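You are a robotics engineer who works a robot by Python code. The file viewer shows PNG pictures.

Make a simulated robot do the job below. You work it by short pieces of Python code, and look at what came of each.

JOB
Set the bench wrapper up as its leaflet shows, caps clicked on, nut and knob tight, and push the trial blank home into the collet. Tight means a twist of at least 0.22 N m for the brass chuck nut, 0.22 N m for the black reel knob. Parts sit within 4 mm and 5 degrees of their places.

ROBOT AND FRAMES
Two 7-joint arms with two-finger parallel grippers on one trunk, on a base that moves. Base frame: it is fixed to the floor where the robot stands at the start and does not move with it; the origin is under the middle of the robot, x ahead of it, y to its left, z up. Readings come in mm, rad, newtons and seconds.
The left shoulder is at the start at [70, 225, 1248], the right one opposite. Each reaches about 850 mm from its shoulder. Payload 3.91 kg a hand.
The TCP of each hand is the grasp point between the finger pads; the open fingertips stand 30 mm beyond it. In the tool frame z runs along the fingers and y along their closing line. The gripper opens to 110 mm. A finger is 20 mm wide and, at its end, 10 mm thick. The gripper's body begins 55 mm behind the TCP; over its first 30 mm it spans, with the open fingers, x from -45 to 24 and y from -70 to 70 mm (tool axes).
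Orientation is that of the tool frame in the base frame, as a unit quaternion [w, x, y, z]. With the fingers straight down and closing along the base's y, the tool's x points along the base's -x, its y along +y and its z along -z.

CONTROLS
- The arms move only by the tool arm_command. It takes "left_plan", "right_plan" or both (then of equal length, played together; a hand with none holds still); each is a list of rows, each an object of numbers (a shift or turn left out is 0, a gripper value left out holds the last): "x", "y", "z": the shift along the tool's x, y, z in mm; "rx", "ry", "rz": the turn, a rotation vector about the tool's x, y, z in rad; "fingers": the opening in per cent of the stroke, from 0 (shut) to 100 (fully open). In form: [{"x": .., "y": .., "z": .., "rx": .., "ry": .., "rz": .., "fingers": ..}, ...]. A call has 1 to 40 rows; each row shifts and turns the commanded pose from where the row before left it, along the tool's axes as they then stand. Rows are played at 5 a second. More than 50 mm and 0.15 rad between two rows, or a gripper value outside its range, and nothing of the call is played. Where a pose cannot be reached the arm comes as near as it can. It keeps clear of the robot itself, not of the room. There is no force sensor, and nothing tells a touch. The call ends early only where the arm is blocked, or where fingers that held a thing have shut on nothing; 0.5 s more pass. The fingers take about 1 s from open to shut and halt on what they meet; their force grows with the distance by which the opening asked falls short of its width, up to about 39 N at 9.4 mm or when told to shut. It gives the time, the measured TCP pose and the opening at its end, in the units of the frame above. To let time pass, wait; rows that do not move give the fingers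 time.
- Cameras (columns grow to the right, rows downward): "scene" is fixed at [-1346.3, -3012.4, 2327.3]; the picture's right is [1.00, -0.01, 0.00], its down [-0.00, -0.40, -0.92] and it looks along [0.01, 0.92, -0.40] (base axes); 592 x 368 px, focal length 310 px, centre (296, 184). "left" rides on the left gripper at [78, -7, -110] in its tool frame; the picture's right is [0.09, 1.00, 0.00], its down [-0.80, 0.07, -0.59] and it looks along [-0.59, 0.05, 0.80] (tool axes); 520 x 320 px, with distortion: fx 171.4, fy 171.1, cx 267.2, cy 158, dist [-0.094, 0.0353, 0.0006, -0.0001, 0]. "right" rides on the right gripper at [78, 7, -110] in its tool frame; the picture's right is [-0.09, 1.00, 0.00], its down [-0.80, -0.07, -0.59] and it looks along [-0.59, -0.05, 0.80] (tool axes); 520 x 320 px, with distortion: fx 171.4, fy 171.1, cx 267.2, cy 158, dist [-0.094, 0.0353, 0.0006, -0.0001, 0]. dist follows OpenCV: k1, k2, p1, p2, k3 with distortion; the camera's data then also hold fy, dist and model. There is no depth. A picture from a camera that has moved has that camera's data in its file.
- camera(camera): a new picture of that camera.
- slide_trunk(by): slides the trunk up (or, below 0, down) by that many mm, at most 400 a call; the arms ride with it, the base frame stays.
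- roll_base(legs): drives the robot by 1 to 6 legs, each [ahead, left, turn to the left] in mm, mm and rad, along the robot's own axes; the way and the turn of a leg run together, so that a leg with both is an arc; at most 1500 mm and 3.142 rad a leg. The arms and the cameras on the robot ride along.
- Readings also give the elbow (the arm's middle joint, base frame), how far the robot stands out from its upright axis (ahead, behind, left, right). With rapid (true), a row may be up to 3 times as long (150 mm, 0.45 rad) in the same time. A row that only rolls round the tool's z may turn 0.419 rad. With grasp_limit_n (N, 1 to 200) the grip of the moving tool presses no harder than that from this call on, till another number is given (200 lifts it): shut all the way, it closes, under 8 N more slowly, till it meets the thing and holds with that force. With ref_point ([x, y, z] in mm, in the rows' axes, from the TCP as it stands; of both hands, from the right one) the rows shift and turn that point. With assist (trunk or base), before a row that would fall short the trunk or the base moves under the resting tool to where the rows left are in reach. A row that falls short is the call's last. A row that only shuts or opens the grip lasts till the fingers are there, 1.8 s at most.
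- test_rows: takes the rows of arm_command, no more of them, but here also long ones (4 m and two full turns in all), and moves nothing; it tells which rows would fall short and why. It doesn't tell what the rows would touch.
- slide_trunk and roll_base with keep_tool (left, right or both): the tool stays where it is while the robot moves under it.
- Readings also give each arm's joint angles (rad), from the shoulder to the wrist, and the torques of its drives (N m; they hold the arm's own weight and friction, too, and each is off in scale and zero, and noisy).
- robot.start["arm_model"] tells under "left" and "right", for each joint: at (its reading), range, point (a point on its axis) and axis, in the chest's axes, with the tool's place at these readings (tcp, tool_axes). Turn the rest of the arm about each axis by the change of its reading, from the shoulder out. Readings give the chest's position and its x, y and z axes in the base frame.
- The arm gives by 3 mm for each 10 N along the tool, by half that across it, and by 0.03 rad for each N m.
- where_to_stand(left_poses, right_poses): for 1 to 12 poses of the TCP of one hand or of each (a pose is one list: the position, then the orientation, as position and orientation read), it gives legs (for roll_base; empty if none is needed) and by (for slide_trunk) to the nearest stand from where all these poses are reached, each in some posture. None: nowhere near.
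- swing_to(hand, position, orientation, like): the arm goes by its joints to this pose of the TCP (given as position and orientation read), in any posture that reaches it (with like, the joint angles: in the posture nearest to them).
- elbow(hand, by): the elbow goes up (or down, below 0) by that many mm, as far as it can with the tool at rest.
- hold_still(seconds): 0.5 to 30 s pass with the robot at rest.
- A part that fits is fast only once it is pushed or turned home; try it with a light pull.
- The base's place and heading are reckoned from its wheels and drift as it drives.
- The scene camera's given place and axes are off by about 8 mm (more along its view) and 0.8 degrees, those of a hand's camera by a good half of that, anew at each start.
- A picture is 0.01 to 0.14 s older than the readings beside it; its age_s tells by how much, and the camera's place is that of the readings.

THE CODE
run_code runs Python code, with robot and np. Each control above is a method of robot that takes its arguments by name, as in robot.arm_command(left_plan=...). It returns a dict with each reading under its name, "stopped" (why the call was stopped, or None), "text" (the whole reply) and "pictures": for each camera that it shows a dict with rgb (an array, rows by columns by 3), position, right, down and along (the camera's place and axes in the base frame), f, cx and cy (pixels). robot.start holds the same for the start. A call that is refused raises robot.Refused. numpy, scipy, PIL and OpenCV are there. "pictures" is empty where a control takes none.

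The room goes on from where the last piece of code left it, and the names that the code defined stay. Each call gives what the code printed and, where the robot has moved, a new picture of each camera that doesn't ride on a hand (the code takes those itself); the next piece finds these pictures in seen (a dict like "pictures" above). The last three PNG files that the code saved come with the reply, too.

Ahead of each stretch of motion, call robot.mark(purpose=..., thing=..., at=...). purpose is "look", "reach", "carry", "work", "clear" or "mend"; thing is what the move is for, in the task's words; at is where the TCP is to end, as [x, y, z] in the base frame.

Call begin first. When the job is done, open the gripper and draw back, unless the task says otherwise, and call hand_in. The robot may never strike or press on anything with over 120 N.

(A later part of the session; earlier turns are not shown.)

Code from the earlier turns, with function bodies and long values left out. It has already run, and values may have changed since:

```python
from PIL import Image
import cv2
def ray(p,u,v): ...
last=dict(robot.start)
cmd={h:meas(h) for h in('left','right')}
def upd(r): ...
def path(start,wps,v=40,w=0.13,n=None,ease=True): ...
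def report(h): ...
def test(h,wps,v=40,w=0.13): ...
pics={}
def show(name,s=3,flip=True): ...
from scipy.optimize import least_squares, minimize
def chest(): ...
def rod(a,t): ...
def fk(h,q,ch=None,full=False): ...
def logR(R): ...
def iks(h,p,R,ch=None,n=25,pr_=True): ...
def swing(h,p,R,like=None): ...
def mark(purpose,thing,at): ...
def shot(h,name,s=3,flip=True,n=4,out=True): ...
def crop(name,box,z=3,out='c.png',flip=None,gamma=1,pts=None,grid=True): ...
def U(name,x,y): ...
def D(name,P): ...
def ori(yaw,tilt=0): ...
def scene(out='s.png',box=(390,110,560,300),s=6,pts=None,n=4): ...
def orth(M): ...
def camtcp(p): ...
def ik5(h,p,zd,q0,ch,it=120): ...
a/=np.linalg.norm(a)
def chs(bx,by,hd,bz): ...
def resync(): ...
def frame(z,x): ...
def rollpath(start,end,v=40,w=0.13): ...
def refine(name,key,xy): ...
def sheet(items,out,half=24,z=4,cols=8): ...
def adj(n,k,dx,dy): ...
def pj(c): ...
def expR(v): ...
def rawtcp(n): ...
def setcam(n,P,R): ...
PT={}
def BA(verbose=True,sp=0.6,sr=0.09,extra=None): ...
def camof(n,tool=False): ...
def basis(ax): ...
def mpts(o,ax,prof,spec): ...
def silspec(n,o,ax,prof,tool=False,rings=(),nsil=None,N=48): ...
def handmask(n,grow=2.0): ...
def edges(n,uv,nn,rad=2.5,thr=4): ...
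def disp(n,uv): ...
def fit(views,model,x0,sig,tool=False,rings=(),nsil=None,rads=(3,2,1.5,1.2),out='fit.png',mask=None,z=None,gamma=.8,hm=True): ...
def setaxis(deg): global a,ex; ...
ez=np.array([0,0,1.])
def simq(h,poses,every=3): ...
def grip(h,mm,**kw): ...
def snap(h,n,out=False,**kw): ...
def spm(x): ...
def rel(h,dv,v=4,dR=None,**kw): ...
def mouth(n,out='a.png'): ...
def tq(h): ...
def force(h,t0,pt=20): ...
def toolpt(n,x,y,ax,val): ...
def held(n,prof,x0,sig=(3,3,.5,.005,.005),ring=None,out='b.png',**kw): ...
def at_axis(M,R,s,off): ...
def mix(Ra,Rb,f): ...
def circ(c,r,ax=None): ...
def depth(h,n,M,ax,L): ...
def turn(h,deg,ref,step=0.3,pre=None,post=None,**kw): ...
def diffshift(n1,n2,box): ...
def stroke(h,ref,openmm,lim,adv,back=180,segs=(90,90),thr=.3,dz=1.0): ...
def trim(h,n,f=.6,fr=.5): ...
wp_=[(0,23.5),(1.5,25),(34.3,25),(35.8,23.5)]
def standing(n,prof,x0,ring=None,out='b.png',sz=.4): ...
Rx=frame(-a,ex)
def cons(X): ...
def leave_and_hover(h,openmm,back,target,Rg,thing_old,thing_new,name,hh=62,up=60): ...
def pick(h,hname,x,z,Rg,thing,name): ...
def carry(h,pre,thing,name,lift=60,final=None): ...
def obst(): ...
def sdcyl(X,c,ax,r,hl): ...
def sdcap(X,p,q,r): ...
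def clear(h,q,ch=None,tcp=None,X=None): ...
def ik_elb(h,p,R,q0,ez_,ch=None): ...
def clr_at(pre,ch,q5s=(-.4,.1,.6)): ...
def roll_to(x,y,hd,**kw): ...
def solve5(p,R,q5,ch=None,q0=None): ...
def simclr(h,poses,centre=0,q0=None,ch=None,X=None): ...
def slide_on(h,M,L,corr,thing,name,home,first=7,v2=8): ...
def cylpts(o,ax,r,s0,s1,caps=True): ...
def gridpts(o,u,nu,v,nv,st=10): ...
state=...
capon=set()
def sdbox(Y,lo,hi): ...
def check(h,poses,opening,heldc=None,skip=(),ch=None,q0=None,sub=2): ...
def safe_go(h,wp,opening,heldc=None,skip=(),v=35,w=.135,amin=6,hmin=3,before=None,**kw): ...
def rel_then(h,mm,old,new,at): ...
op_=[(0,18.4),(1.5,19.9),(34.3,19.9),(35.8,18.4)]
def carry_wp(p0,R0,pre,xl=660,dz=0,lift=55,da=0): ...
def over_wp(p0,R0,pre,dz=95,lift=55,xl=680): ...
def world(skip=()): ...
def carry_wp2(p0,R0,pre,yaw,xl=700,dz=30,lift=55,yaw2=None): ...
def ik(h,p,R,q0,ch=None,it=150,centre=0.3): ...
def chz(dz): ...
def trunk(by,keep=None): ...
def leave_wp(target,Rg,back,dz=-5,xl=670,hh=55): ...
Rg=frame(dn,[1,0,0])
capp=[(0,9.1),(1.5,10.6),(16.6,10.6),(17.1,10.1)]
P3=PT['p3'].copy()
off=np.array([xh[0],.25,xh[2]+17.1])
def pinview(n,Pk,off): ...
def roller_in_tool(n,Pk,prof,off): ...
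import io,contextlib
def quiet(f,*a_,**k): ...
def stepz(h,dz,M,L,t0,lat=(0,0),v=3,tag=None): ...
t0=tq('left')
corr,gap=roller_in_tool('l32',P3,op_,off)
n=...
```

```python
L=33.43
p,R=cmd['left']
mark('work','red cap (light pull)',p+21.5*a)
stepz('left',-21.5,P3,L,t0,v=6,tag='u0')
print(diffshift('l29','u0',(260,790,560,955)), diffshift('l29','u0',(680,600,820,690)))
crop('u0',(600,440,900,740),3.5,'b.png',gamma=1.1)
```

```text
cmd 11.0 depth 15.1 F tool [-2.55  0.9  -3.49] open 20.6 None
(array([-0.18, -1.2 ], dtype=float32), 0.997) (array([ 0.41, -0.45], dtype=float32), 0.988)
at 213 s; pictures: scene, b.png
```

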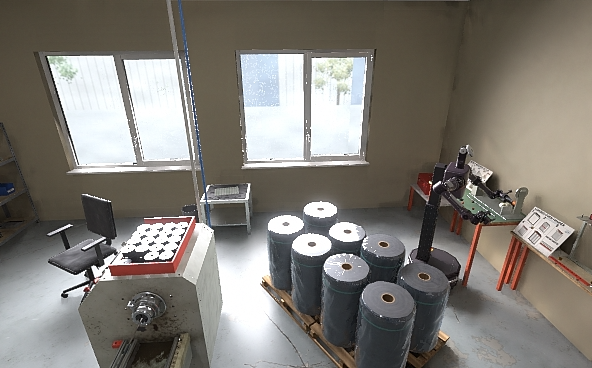

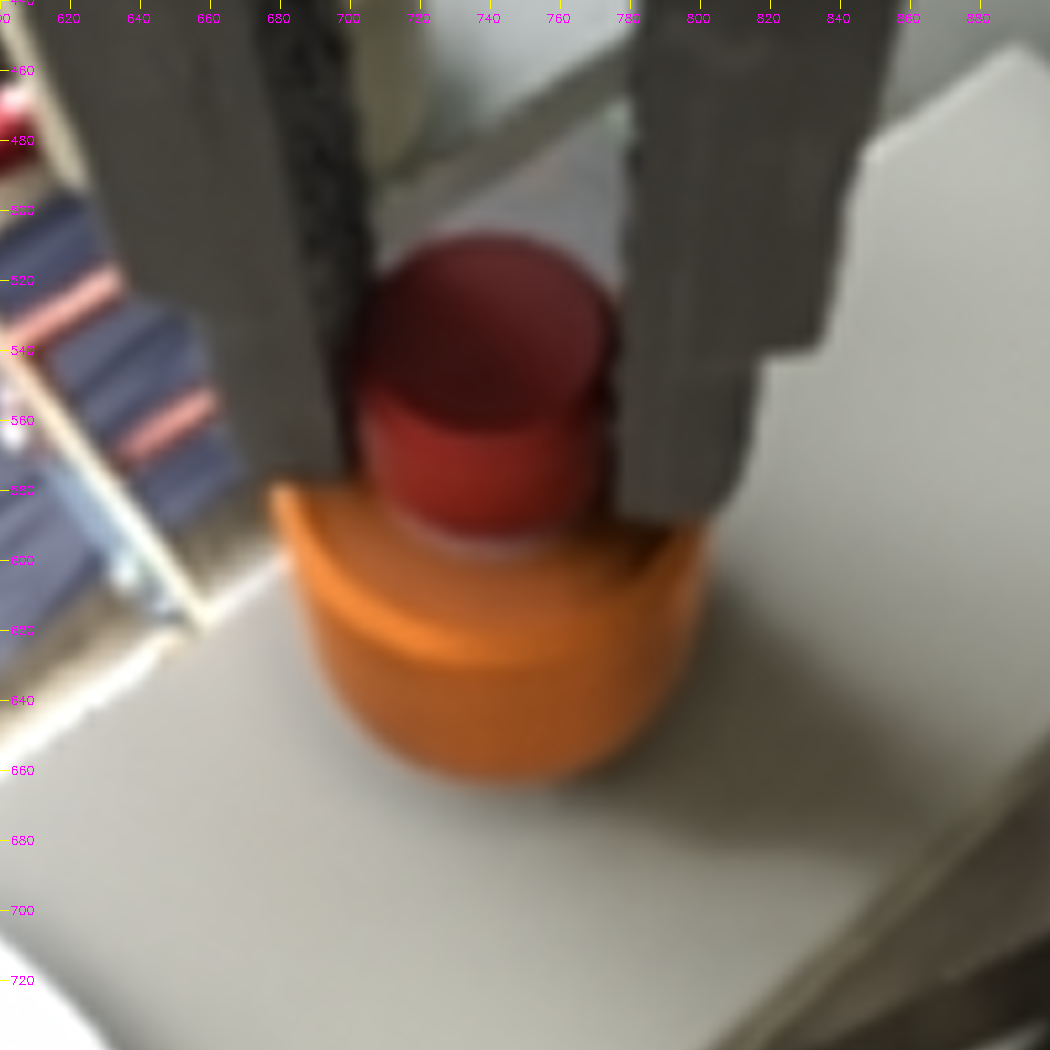

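```python
print(list(pics.keys())[-20:])
def redblob(n,box=(690,495,790,610)):
    im=crop(n,box,2,None,grid=False).astype(np.float32);return im
def prof1(n,x0,x1,y0,y1):
    im=crop(n,(x0,y0,x1,y1),4,None,grid=False).astype(np.float32).mean(1);return im
def edgey(n,x0,x1,y0,y1,f):
    v=f(prof1(n,x0,x1,y0,y1));lo,hi=v[:6].mean(),v[-6:].mean();t=(v-lo)/(hi-lo);return y1-t.sum()/4
for n in list(pics.keys())[-16:]:
    try:
        top=edgey(n,732,746,497,522,lambda v:v[:,1]);rol=edgey(n,738,752,648,680,lambda v:v[:,2]);face=edgey(n,730,742,552,580,lambda v:v[:,0])
        print(n,'captop %.2f face %.2f roller %.2f  diff %.2f'%(top,face,rol,rol-top))
    except Exception as e:print(n,e)
ns=[n for n in list(pics.keys())[-16:]]
T=[crop(n,(690,495,800,675),2.3,None,grid=False) for n in ns]
for t,n in zip(T,ns):cv2.putText(t,n,(5,20),0,.7,(255,255,0),2)
Image.fromarray(np.vstack([np.hstack(T[:8]),np.hstack(T[8:])])).save('a.png')
```

```text
['l19', 'l20', 'l21', 'l22', 'l23', 'l24', 'l25', 'l26', 'l27', 'l28', 'l29', 'l30', 'l31', 'l32', 's0', 's1', 's2', 's3', 's4', 'u0']
l23 captop 481.15 face 546.15 roller 662.07  diff 180.92
l24 captop 493.85 face 579.95 roller 655.87  diff 162.02
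l25 captop 511.96 face 558.51 roller 659.52  diff 147.56
l26 captop 507.93 face 568.77 roller 1525.89  diff 1017.96
l27 captop 515.36 face 568.96 roller 671.49  diff 156.12
l28 captop 514.18 face 568.73 roller 668.08  diff 153.90
l29 captop 508.31 face 563.70 roller 666.80  diff 158.50
l30 captop 514.18 face 568.84 roller 668.27  diff 154.09
l31 captop 514.75 face 568.96 roller 671.36  diff 156.60
l32 captop 508.00 face 568.95 roller 676.38  diff 168.38
s0 captop 514.78 face 569.10 roller 671.36  diff 156.58
s1 captop 515.62 face 569.03 roller 669.61  diff 153.99
s2 captop 515.71 face 569.03 roller 669.49  diff 153.78
s3 captop 513.91 face 568.84 roller 668.19  diff 154.28
s4 captop 508.31 face 563.62 roller 666.82  diff 158.52
u0 captop 508.20 face 563.30 roller 666.39  diff 158.19
at 213 s; pictures: none, as the robot has not moved
```

```python
state['cap2']='on';capon.add('p3')
tgt=np.r_[PT['cap3'][:2],831.9]
wp=leave_wp(tgt,Rg,back=24,dz=-3,xl=670,hh=50)
print([np.round(w[0]) for w in wp])
ok=safe_go('left',wp,44,skip=('cp3','orange'),before=rel_then('left',44,'red cap','second red cap',tgt))
if ok:
    snap('left','l33',out=True)
    x=standing('l33',capp,[*PT['cap3'][:2],816.5])
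```

```text
[array([ 847., -172.,  913.]), array([ 775., -176.,  910.]), array([ 670., -183.,  918.]), array([ 588., -168.,  915.]), array([ 506., -153.,  882.])]
  check: arm 5.0 @ 6 7.0 @ 5 of 40 {'finger': (15.7, 'p3', 2), 'body': (28.1, 'plate', 5), 'cam': (25.8, 'wall', 0)} q end [ 0.22  1.75 -0.79  2.49 -1.07 -0.32 -0.22] margin 0.01
NOT MOVED every row is in reach
at 213 s; pictures: scene
```

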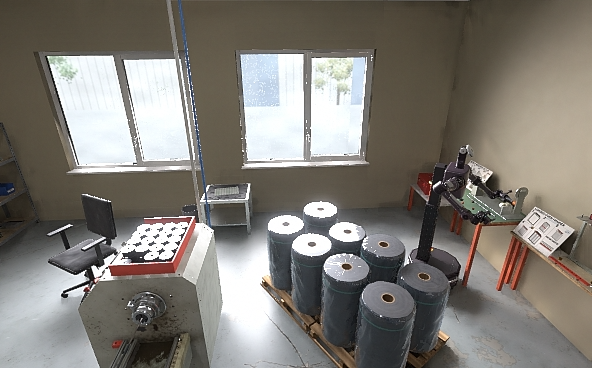

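```python
wp=leave_wp(tgt,Rg,back=19,dz=-6,xl=670,hh=50)
ok=safe_go('left',wp,44,skip=('cp3','orange'),before=rel_then('left',44,'red cap','second red cap',tgt))
if ok:
    snap('left','l33',out=True)
    x=standing('l33',capp,[*PT['cap3'][:2],816.5])
```

```text
check: arm 9.0 @ 6 11.0 @ 5 of 40 {'finger': (11.9, 'p1', 10), 'body': (25.2, 'plate', 5), 'cam': (25.8, 'wall', 0)} q end [ 0.3   1.74 -0.86  2.49 -1.09 -0.32 -0.22] margin 0.01
left pos [ 848.2 -195.3  912.9] err [ 0.12  0.3  -0.46] rot err deg [0.16 0.15 0.29] open 43.7 stopped None t 214.0
   q [ 0.53  0.9  -1.04  0.5   0.97  1.46 -0.49] tq [12.06 12.34  4.82  0.35  1.37 -0.37  0.06]
left pos [ 506.3 -152.7  880. ] err [ 0.72 -0.1  -1.9 ] rot err deg [ 0.    0.23 -0.11] open 43.7 stopped None t 219.0
   q [ 0.15  1.75 -0.72  2.48 -1.06 -0.31 -0.22] tq [ 5.03  9.8   4.44  1.91  0.08  0.1  -0.01]
l33 tcp [ 506.08 -153.15  880.35] off [ 0.51 -0.55 -1.55] [ 0.04  0.22 -0.12]
fit [ 505.7  -152.72  816.38] sd [0.24 0.14 0.45] rms px 0.31
at 219 s; pictures: scene, l33.png, b.png
```

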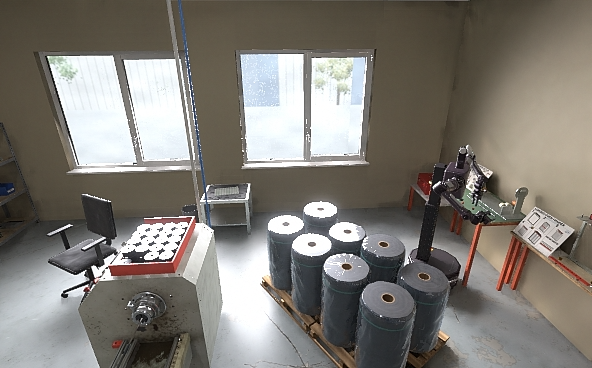

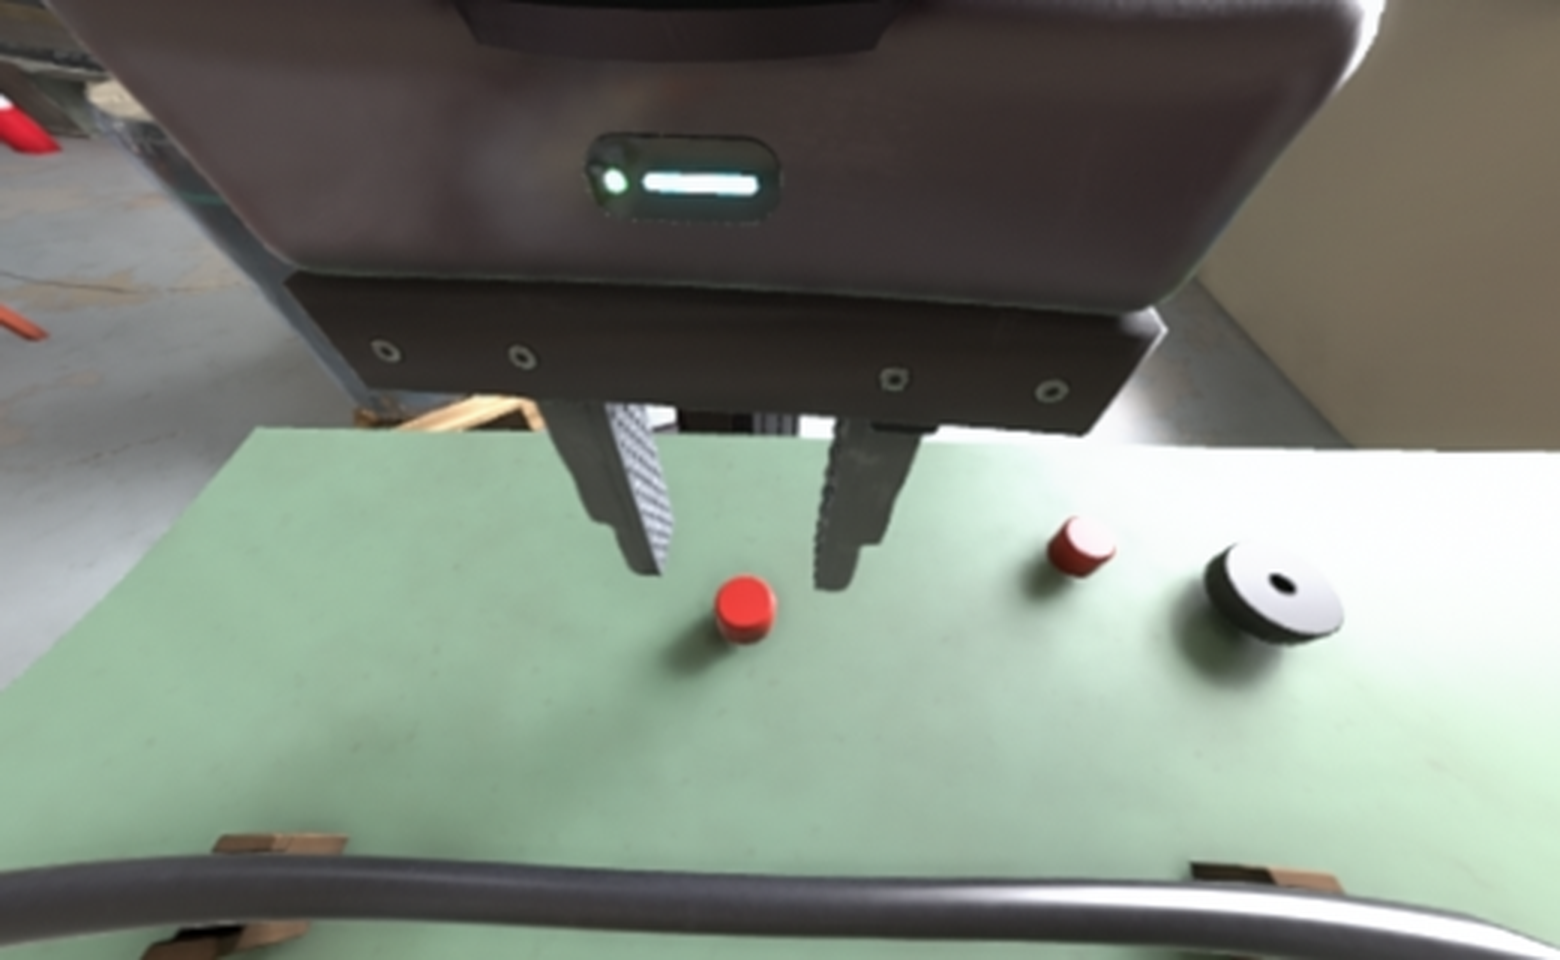

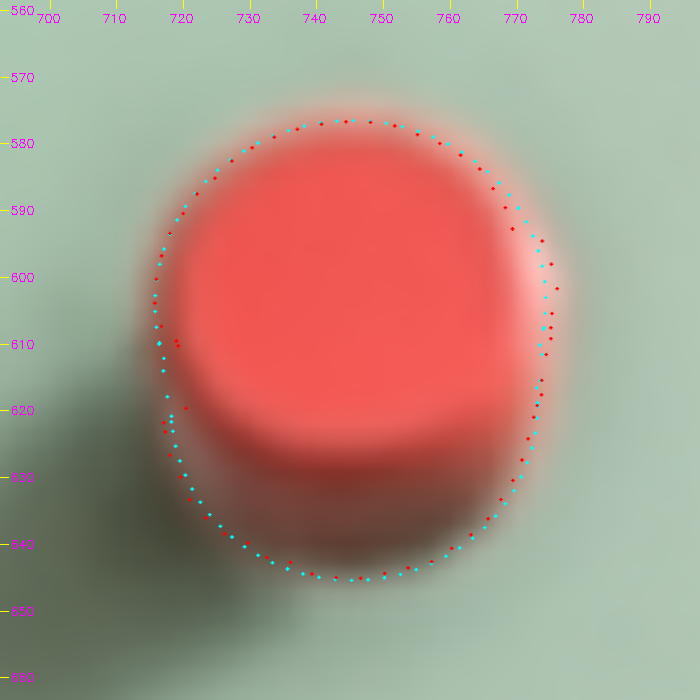

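```python
pick('left','l33',x,832.8,Rg,'second red cap','l34')
xc=held('l34',capp,[0,0,16.3,0,0],sig=(2,.3,.5,.003,.003),out='c.png',hm=False,mask=lambda n,sp,d:np.abs(d[:,0]-740)<30)
P,R=rawtcp('l34');print('cap end by table',P[2]-799.4)
```

```text
left pos [ 505.6 -151.1  833.2] err [-0.1   1.62  0.4 ] rot err deg [-0.    0.23  0.  ] open 43.7 stopped None t 220.1
   q [ 0.07  1.63 -0.79  2.37 -0.99 -0.44 -0.33] tq [ 4.79 10.18  4.58  3.37  0.09 -0.08  0.06]
left pos [ 505.8 -150.9  833.7] err [0.1  1.82 0.9 ] rot err deg [-0. -0. -0.] open 20.7 stopped None t 221.6
   q [ 0.07  1.64 -0.79  2.37 -0.98 -0.45 -0.34] tq [ 4.66  9.54  4.57  3.27  0.2  -0.01  0.02]
l34 tcp [ 505.42 -151.7   834.08] off [-0.27  1.02  1.28] [-0.03 -0.01 -0.04]
fit [ 0.39  0.36 17.17 -0.    0.  ] sd [0.54 0.22 0.94 0.   0.  ] rms px 0.15
cap end by table 34.68367725184123
at 222 s; pictures: scene, c.png
```

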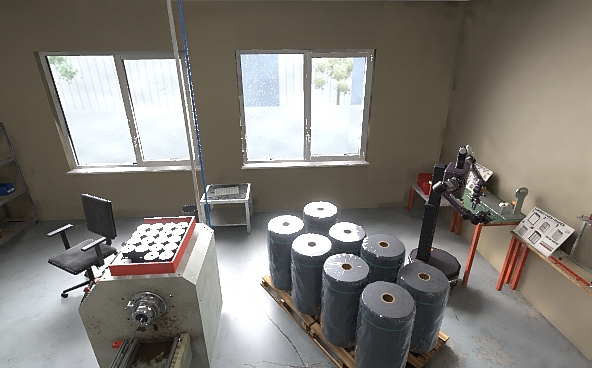

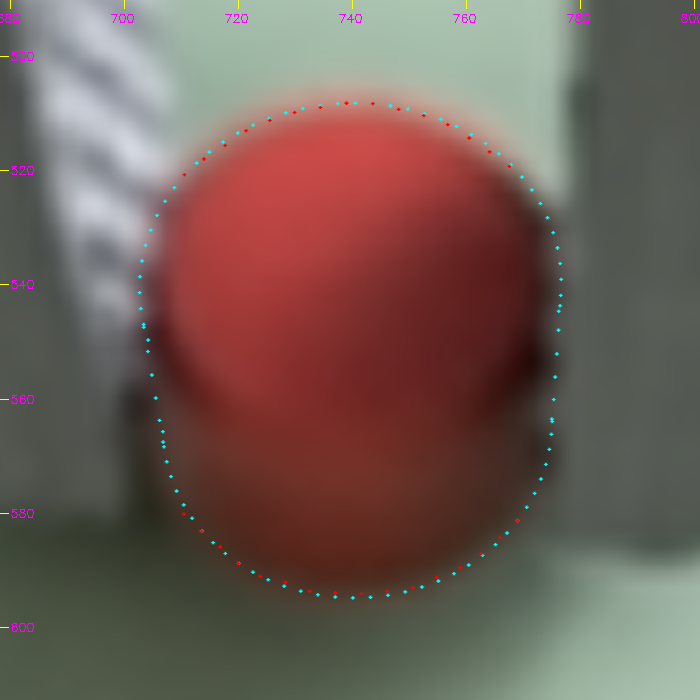

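```python
state['cap3']='held';off=np.array([.39,.36,34.3]);L=off[2];P2=PT['p2'].copy()
pre=at_axis(P2,Rx,-7,off)
mark('carry','second red cap',pre[0])
# dry run with the raised trunk
p0=cmd['left'][0].copy();wp=carry_wp(p0,Rg,pre,xl=660,dz=3,lift=55)
poses=path(wp[0],wp[1:],35,.135);ca,ch_=check('left',poses,21,[(10.6,17,34.3)],ch=chz(55),q0=last['left_joint angles'])
if ca>8 and ch_>3:
    if trunk(55):
        ok=safe_go('left',wp[1:],21,heldc=[(10.6,17,34.3)])
        if ok:
            snap('left','l35',out=True);corr,gap=roller_in_tool('l35',P2,wp_,off);print(corr,gap)
```

```text
check: arm 22.0 @ 25 24.0 @ 25 of 32 {'finger': (12.1, 'p1', 27), 'body': (15.7, 'blank', 23), 'cam': (58.6, 'plate', 31), 'held0': (6.9, 'p1', 27)} q end [ 0.25  0.93 -0.97  0.68  0.96  1.38  0.09] margin 0.15
left pos [ 505.4 -151.5  889. ] err [-0.3   1.22  1.2 ] rot err deg [-0. -0. -0.] open 20.7 stopped None t 222.9
   q [ 0.07  1.64 -0.79  2.37 -0.97 -0.44 -0.34] tq [ 5.26 10.02  4.95  3.14 -0.06  0.04  0.08]
   chest [138.4, -286.9, 1293.0]
  check: arm 22.0 @ 25 24.0 @ 25 of 32 {'finger': (12.1, 'p1', 27), 'body': (15.7, 'blank', 23), 'cam': (58.6, 'plate', 31), 'held0': (6.9, 'p1', 27)} q end [ 0.25  0.93 -0.97  0.68  0.95  1.38  0.09] margin 0.15
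left pos [ 772.4 -178.8  898.4] err [-0.51  3.1   0.64] rot err deg [0.08 0.08 0.1 ] open 20.7 stopped None t 226.6
   q [ 0.24  0.94 -0.97  0.7   0.98  1.37  0.1 ] tq [ 9.54 13.44  4.88  0.61  1.46 -0.18 -0.03]
l35 tcp [ 771.76 -178.92  898.84] off [-1.15  2.98  1.08] [0.16 0.07 0.09]
fit [ 0.96 -0.71 59.22] sd [0.21 0.11 0.57] rms px 0.26
fit [ 0.35  0.34 17.26 -0.    0.  ] sd [0.19 0.18 0.23 0.   0.  ] rms px 0.28
pin [ 0.99 -0.35 44.51] cap [ 0.35  0.34 17.26] corr [ 0.63 -0.69]
[ 0.63 -0.69] 10.152162996313365
at 227 s; pictures: scene, l35.png, a.png, c.png
```

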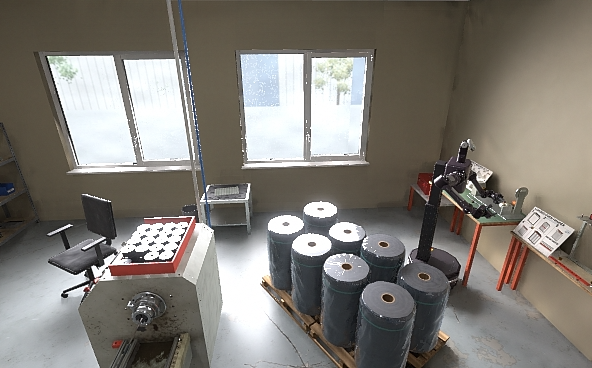

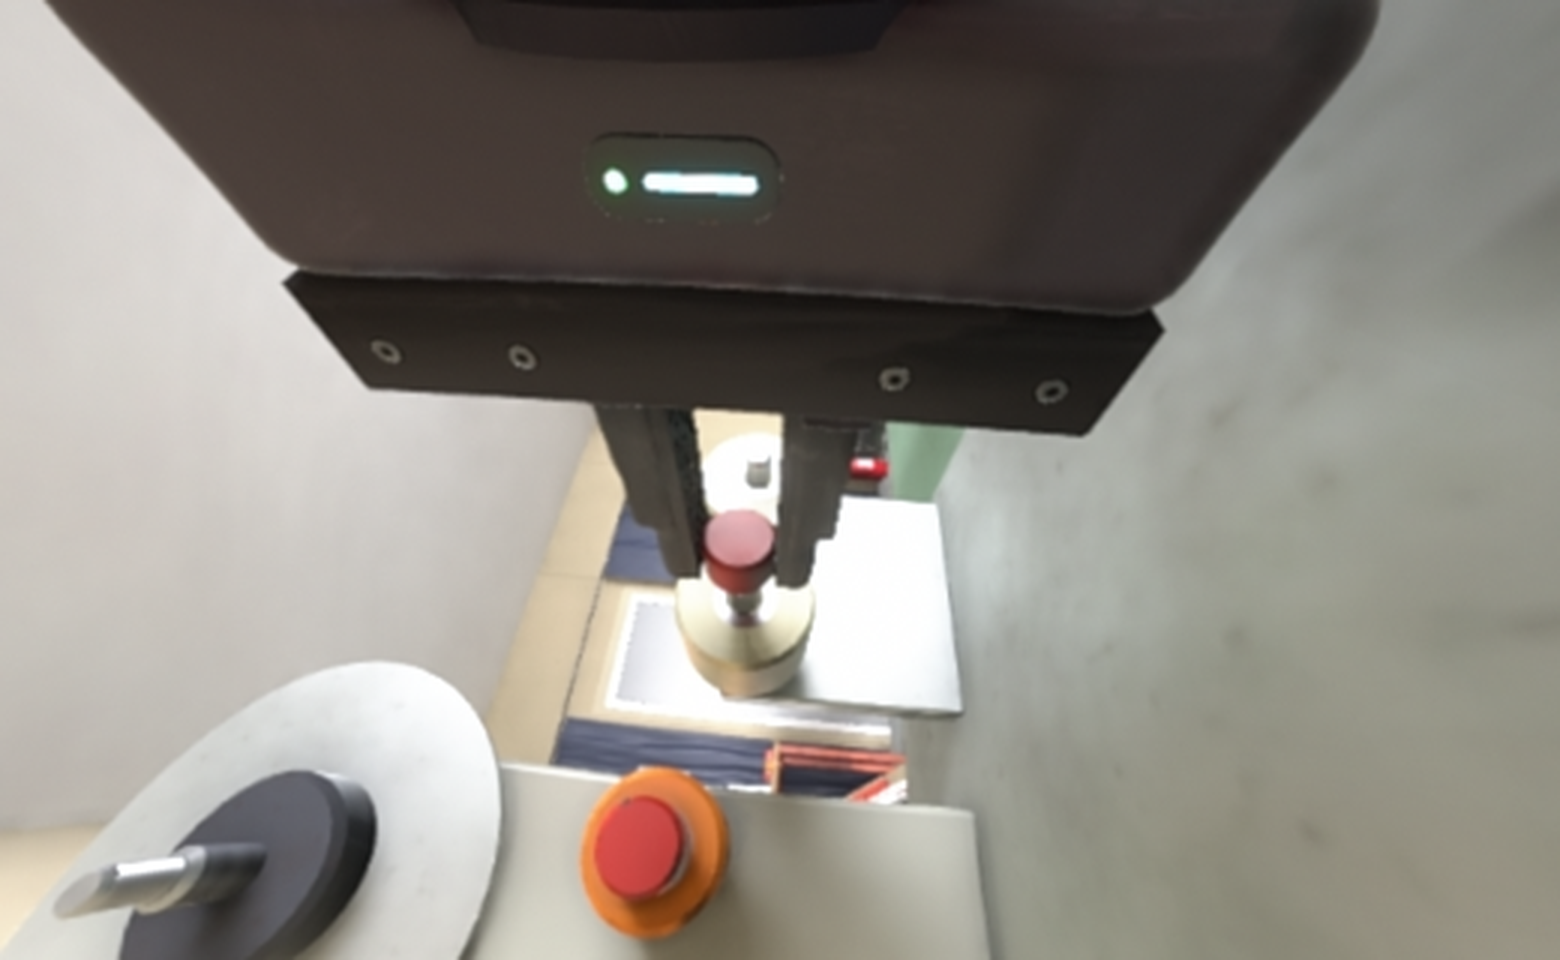

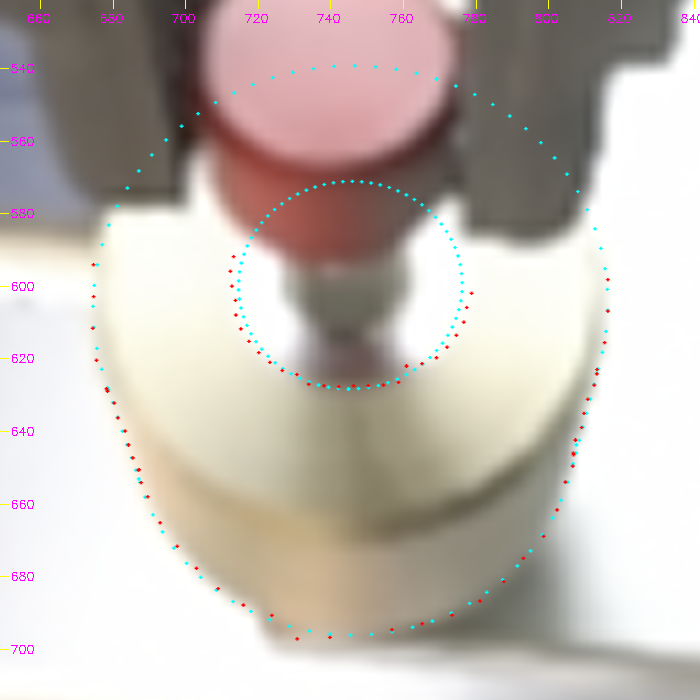

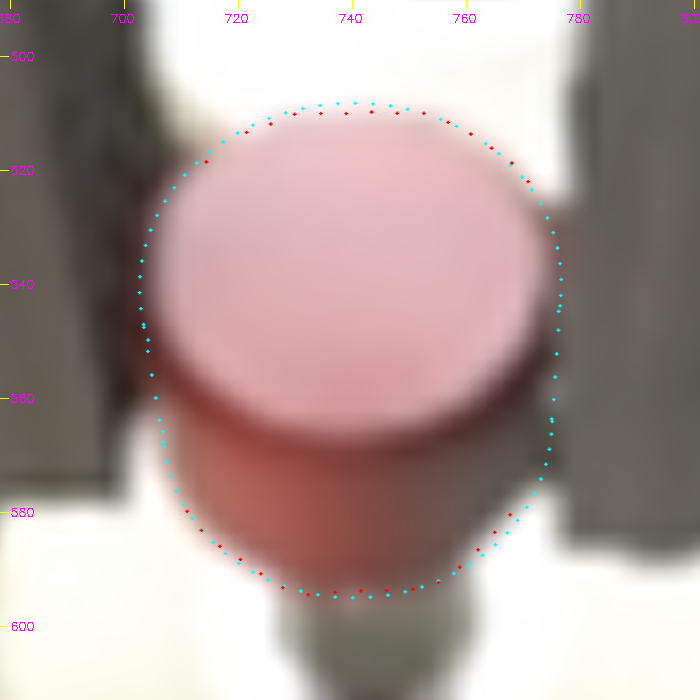

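```python
t0=tq('left')
ok=slide_on('left',P2,L,corr*.7,'second red cap','l36',17,first=7,v2=6)
crop('l36',(600,440,900,740),3.5,'b.png',gamma=1.3)
print(roller_in_tool('l36',P2,wp_,off))
```

```text
left pos [ 773.2 -194.1  898.3] err [-1.02  1.74  1.02] rot err deg [0.24 0.01 0.18] open 20.7 stopped None t 228.1
   q [ 0.27  0.95 -1.03  0.72  0.98  1.32  0.1 ] tq [ 9.17 12.67  4.64  1.17  1.76  0.19  0.07]
   force by hand (ex,a,z) [-2.1  -0.13  1.61] dtq7 0.10
   depth 5.197606597376559
left pos [ 773.7 -200.1  897.7] err [-1.14  5.72  0.42] rot err deg [ 0.33 -0.07  0.1 ] open 20.7 stopped None t 228.9
   q [ 0.29  0.95 -1.07  0.73  0.98  1.29  0.09] tq [12.23  8.73  4.72  2.42  1.38 -0.15 -0.02]
   force by hand (ex,a,z) [ 0.17 -8.54 -0.73] dtq7 0.01
l36 tcp [ 774.45 -199.78  897.84] off [-0.39  6.04  0.56] [ 0.32 -0.07  0.13]
   depth 10.9 cmd depth 17.0 axis in tool [-0.09  0.41]
fit [-0.14  0.08 38.76] sd [0.26 0.11 0.81] rms px 0.19
fit [ 0.28  0.53 17.15  0.    0.  ] sd [0.23 0.3  0.22 0.   0.  ] rms px 0.32
pin [-0.11  0.4  24.06] cap [ 0.28  0.53 17.15] corr [-0.39 -0.13]
(array([-0.39, -0.13]), np.float64(-10.196313317843451))
at 229 s; pictures: scene, b.png, a.png, c.png
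```

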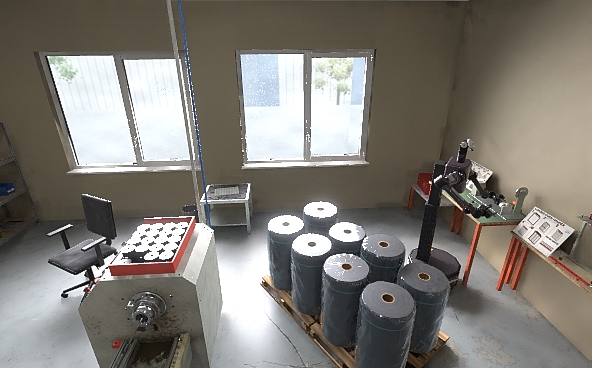

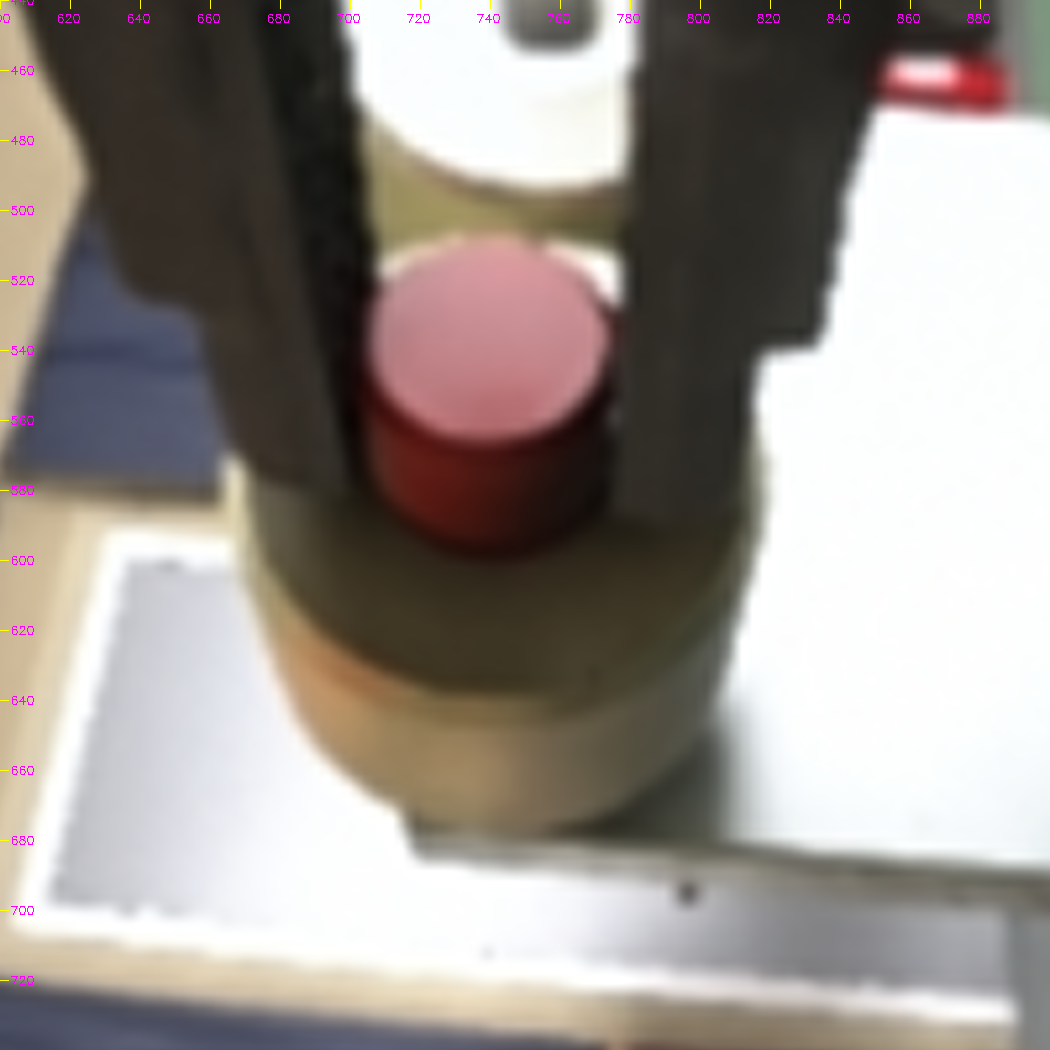

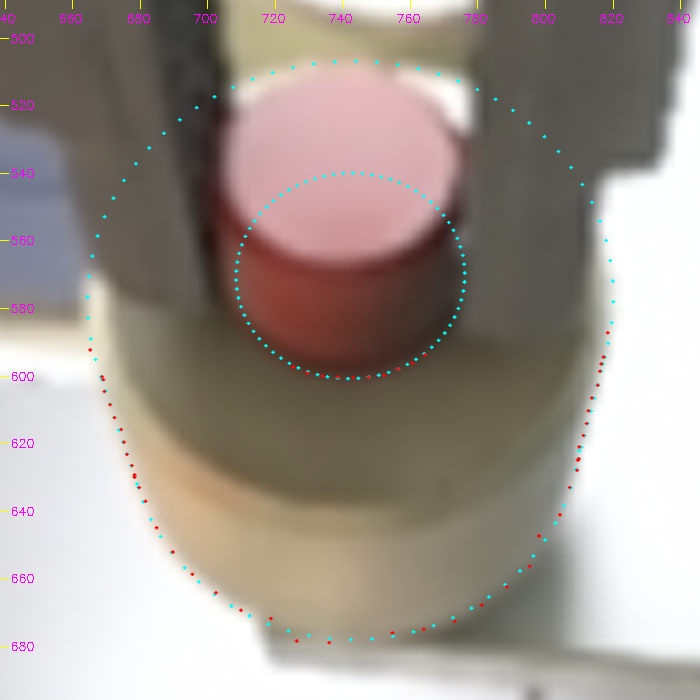

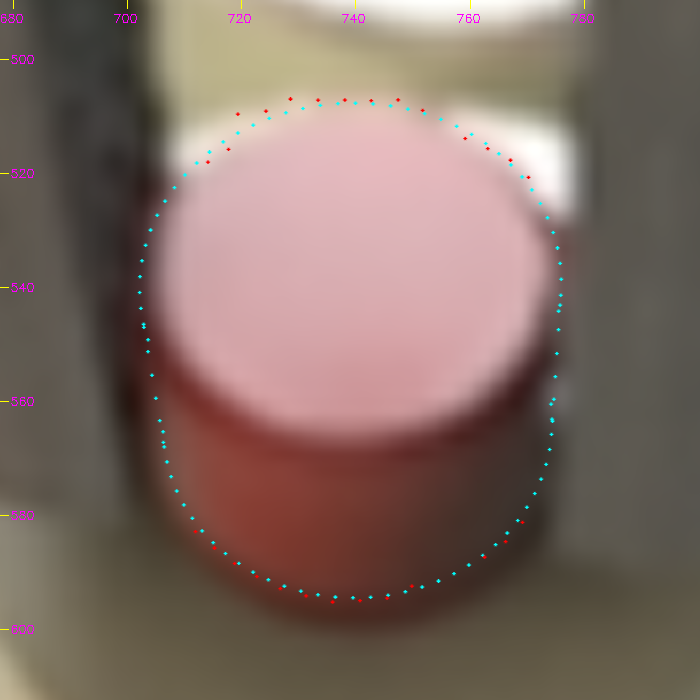

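```python
def relmove(n1,n2,pts,far=(),hw=30,L=34):
    X=[];S=[]
    P,R=pics[n1]['est'];c,C=camof(n1,False)
    pts=list(pts)
    for x,y in far:
        o,r=ray(*U(n1,x,y));pts.append(o+4000*r)
    for p in pts:
        d=D(n1,np.array([p]))[0]
        if not(hw<d[0]<1560-hw and hw<d[1]<960-hw):continue
        s=diffshift(n1,n2,(int(d[0]-hw),int(d[1]-hw),int(d[0]-hw)+2*hw,int(d[1]-hw)+2*hw))
        if s is None or s[1]<.93:continue
        X.append(p);S.append(s[0])
    X=np.array(X);S=np.array(S);tip=P+R[:,2]*L
    def res(x):
        Y=(X-tip-R@x[:3])@expR(R@x[3:]/100)+tip
        return np.r_[(D(n1,Y)-D(n1,X)-S).ravel(),x[:2]*.2]
    s=least_squares(res,np.zeros(6),loss='soft_l1',f_scale=.3);print('   move',n1,n2,'tip shift',s.x[:3],'rot deg',np.degrees(s.x[3:]/100),'n',len(X),'rms %.2f'%np.sqrt(np.mean(s.fun**2)));return s.x
feat=[PT['p4'],PT['p4']-20*a,PT['p4']-47*a-23*ez,PT['p4']-57*a-65*ez,PT['p4']-57*a-60*ex-25*ez,PT['p3'],PT['p1'],PT['b4'],PT['b3'],np.r_[(PT['p3']-56*a-22*ex)[:2],811]]
far=[(620,610),(610,700),(560,740)]
stepz('left',4.5,P2,L,t0,v=3,tag='v1');relmove('l36','v1',feat,far)
stepz('left',4.5,P2,L,t0,v=3,tag='v2');relmove('l36','v2',feat,far)
Image.fromarray(np.hstack([crop(n,(660,490,830,700),3,None,gamma=.7) for n in('l36','v1','v2')])).save('a.png')
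```

```text
cmd 21.5 depth 11.4 F tool [-0.02 -2.12 15.22] open 20.8 None
   move l36 v1 tip shift [ 0.19 -0.02  0.89] rot deg [-0.24  0.07  0.05] n 12 rms 0.83
cmd 26.0 depth 11.4 F tool [ 1.07 -1.88 21.25] open 20.8 None
   move l36 v2 tip shift [ 0.32 -0.01  0.92] rot deg [-0.15  0.08  0.12] n 12 rms 2.61
at 230 s; pictures: scene, a.png
```

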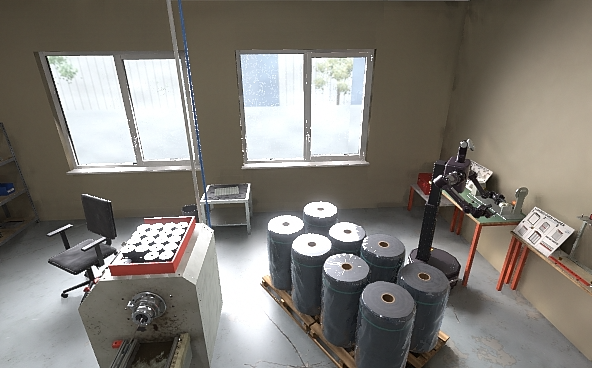

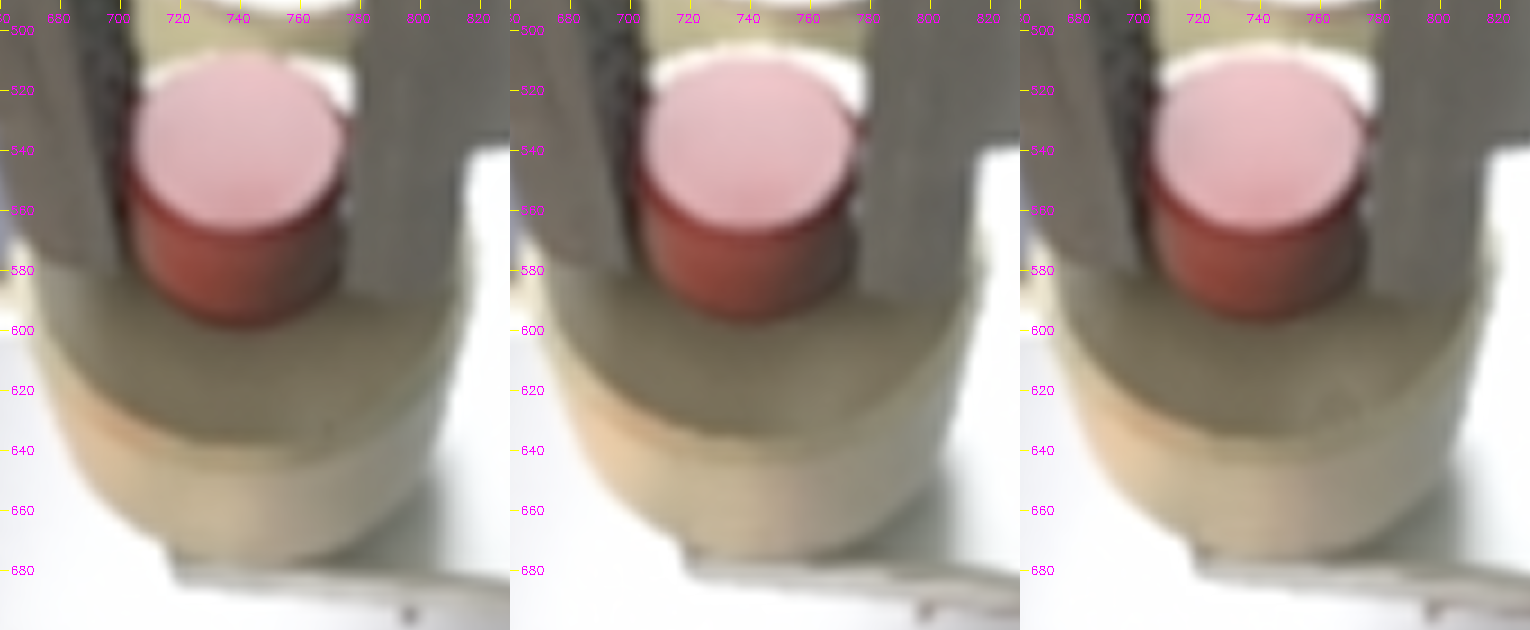

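```python
mark('work','second red cap (light pull)',cmd['left'][0]+18.5*a)
stepz('left',-18.5,P2,L,t0,v=6,tag='v3');relmove('l36','v3',feat,far);relmove('v2','v3',feat,far)
Image.fromarray(np.hstack([crop(n,(660,490,830,700),3,None,gamma=.7) for n in('l36','v2','v3')])).save('a.png')
show('v3')
```

```text
cmd 7.5 depth 11.4 F tool [-4.21  0.56 -7.56] open 20.8 None
   move l36 v3 tip shift [0.16 0.   0.81] rot deg [-0.37 -0.07 -0.12] n 11 rms 1.04
   move v2 v3 tip shift [-0.07 -0.05  0.  ] rot deg [-0.25 -0.09 -0.2 ] n 11 rms 1.42
at 231 s; pictures: scene, a.png, v3.png
```

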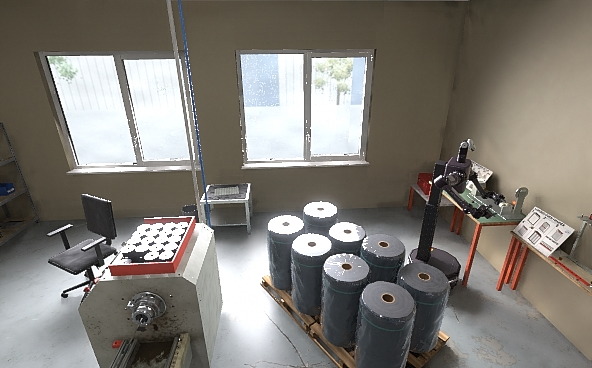

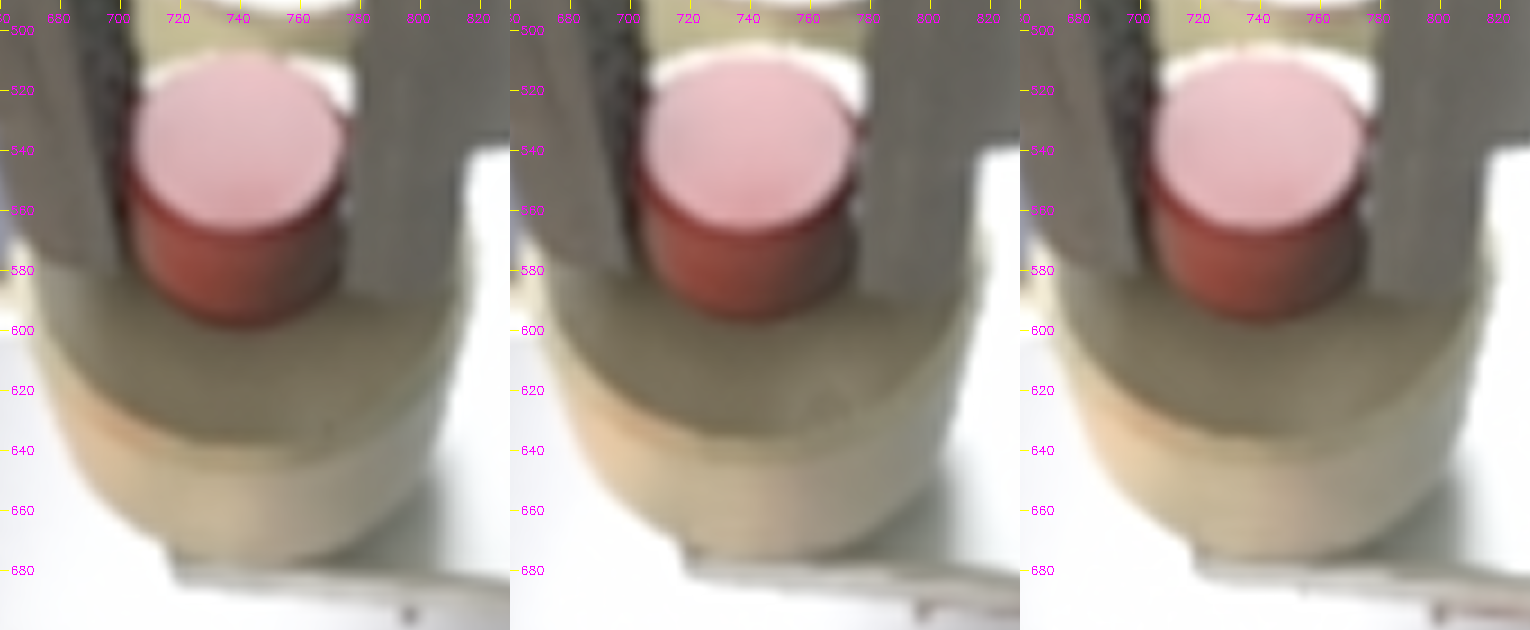

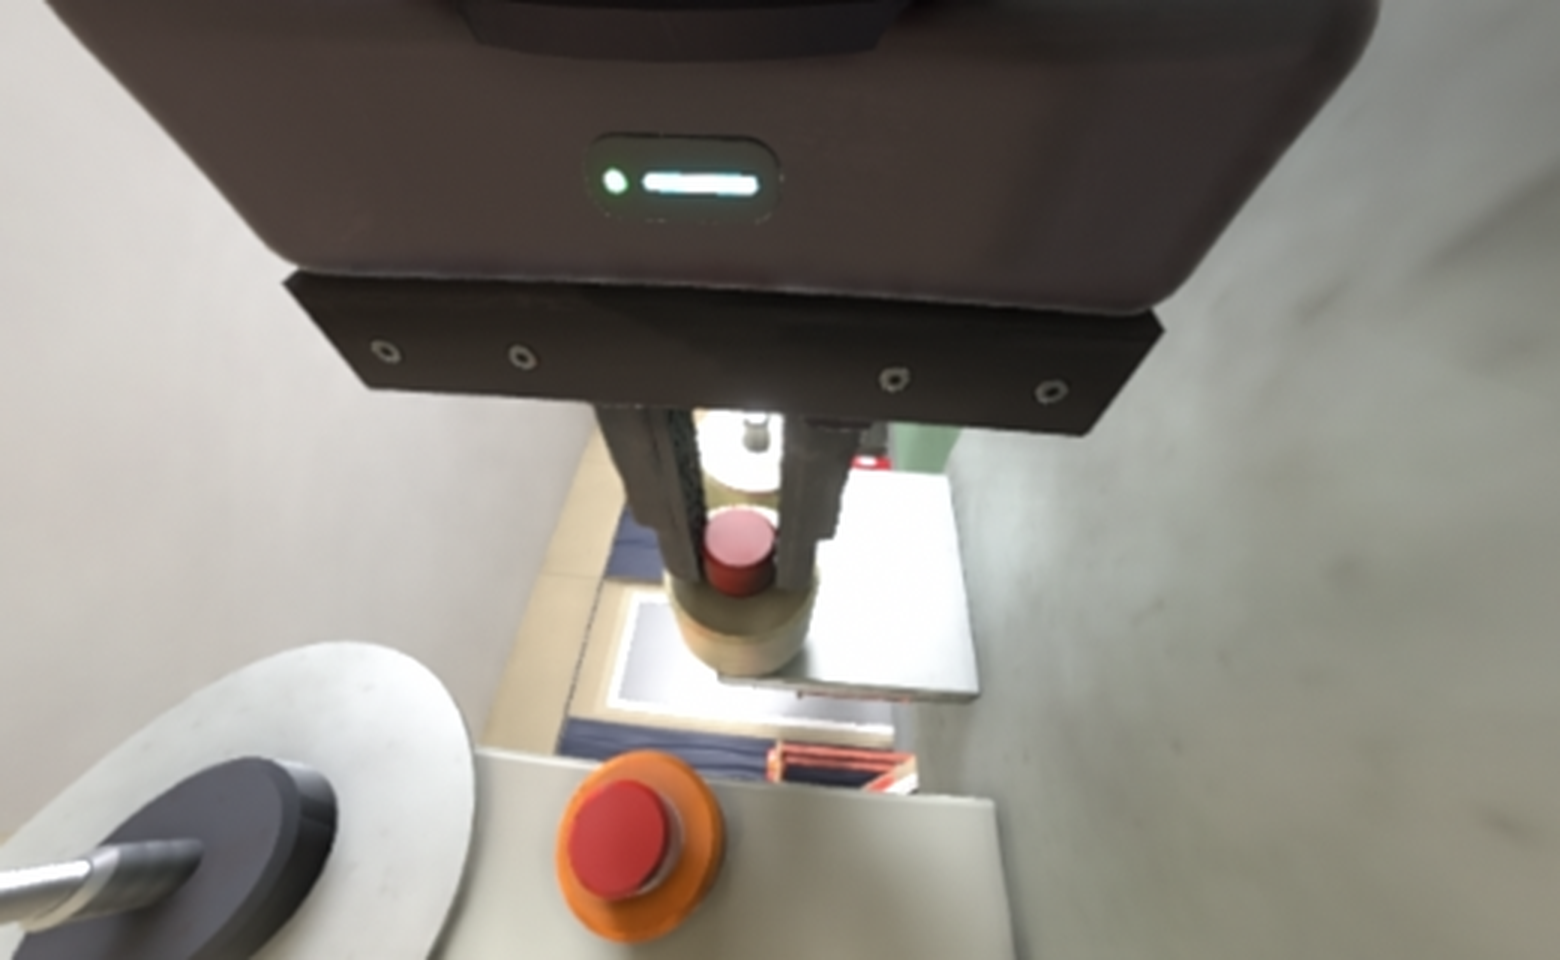

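```python
state['cap3']='on';capon.add('p2')
tgt=np.r_[PT['cap1'][:2],832.3]
wp=leave_wp(tgt,Rg,back=17,dz=-3,xl=665,hh=50)
print([np.round(w[0]) for w in wp])
ok=safe_go('left',wp,44,skip=('w2',),before=rel_then('left',44,'second red cap','third red cap',tgt))
if ok:
    snap('left','l37',out=True)
    x=standing('l37',capp,[*PT['cap1'][:2],816.5])
```

```text
[array([ 773., -179.,  897.]), array([ 665., -186.,  902.]), array([ 566., -101.,  915.]), array([466., -15., 882.])]
  check: arm 20.0 @ 6 25.0 @ 6 of 34 {'finger': (9.7, 'cp2', 0), 'body': (19.1, 'blank', 9), 'cam': (58.2, 'plate', 1)} q end [-0.11  2.08 -1.29  2.37 -0.15 -0.28 -0.79] margin 0.14
left pos [ 773.6 -196.1  897.9] err [-0.65  0.24  0.62] rot err deg [0.08 0.16 0.18] open 43.6 stopped None t 232.4
   q [ 0.27  0.94 -1.02  0.72  0.97  1.33  0.09] tq [ 8.78 13.05  5.28  0.55  1.53 -0.11  0.03]
left pos [464.4 -16.1 882.9] err [-1.76 -0.79  0.6 ] rot err deg [-0.11  0.23  0.23] open 43.6 stopped None t 236.1
   q [-0.07  2.08 -1.32  2.37 -0.15 -0.28 -0.8 ] tq [ 2.04 10.81  1.39  1.98 -0.06  0.1   0.09]
l37 tcp [464.66 -15.98 882.9 ] off [-1.5  -0.68  0.6 ] [-0.07  0.22  0.23]
fit [466.37 -16.84 816.37] sd [0.23 0.12 0.46] rms px 0.17
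at 236 s; pictures: scene, l37.png, b.png
```

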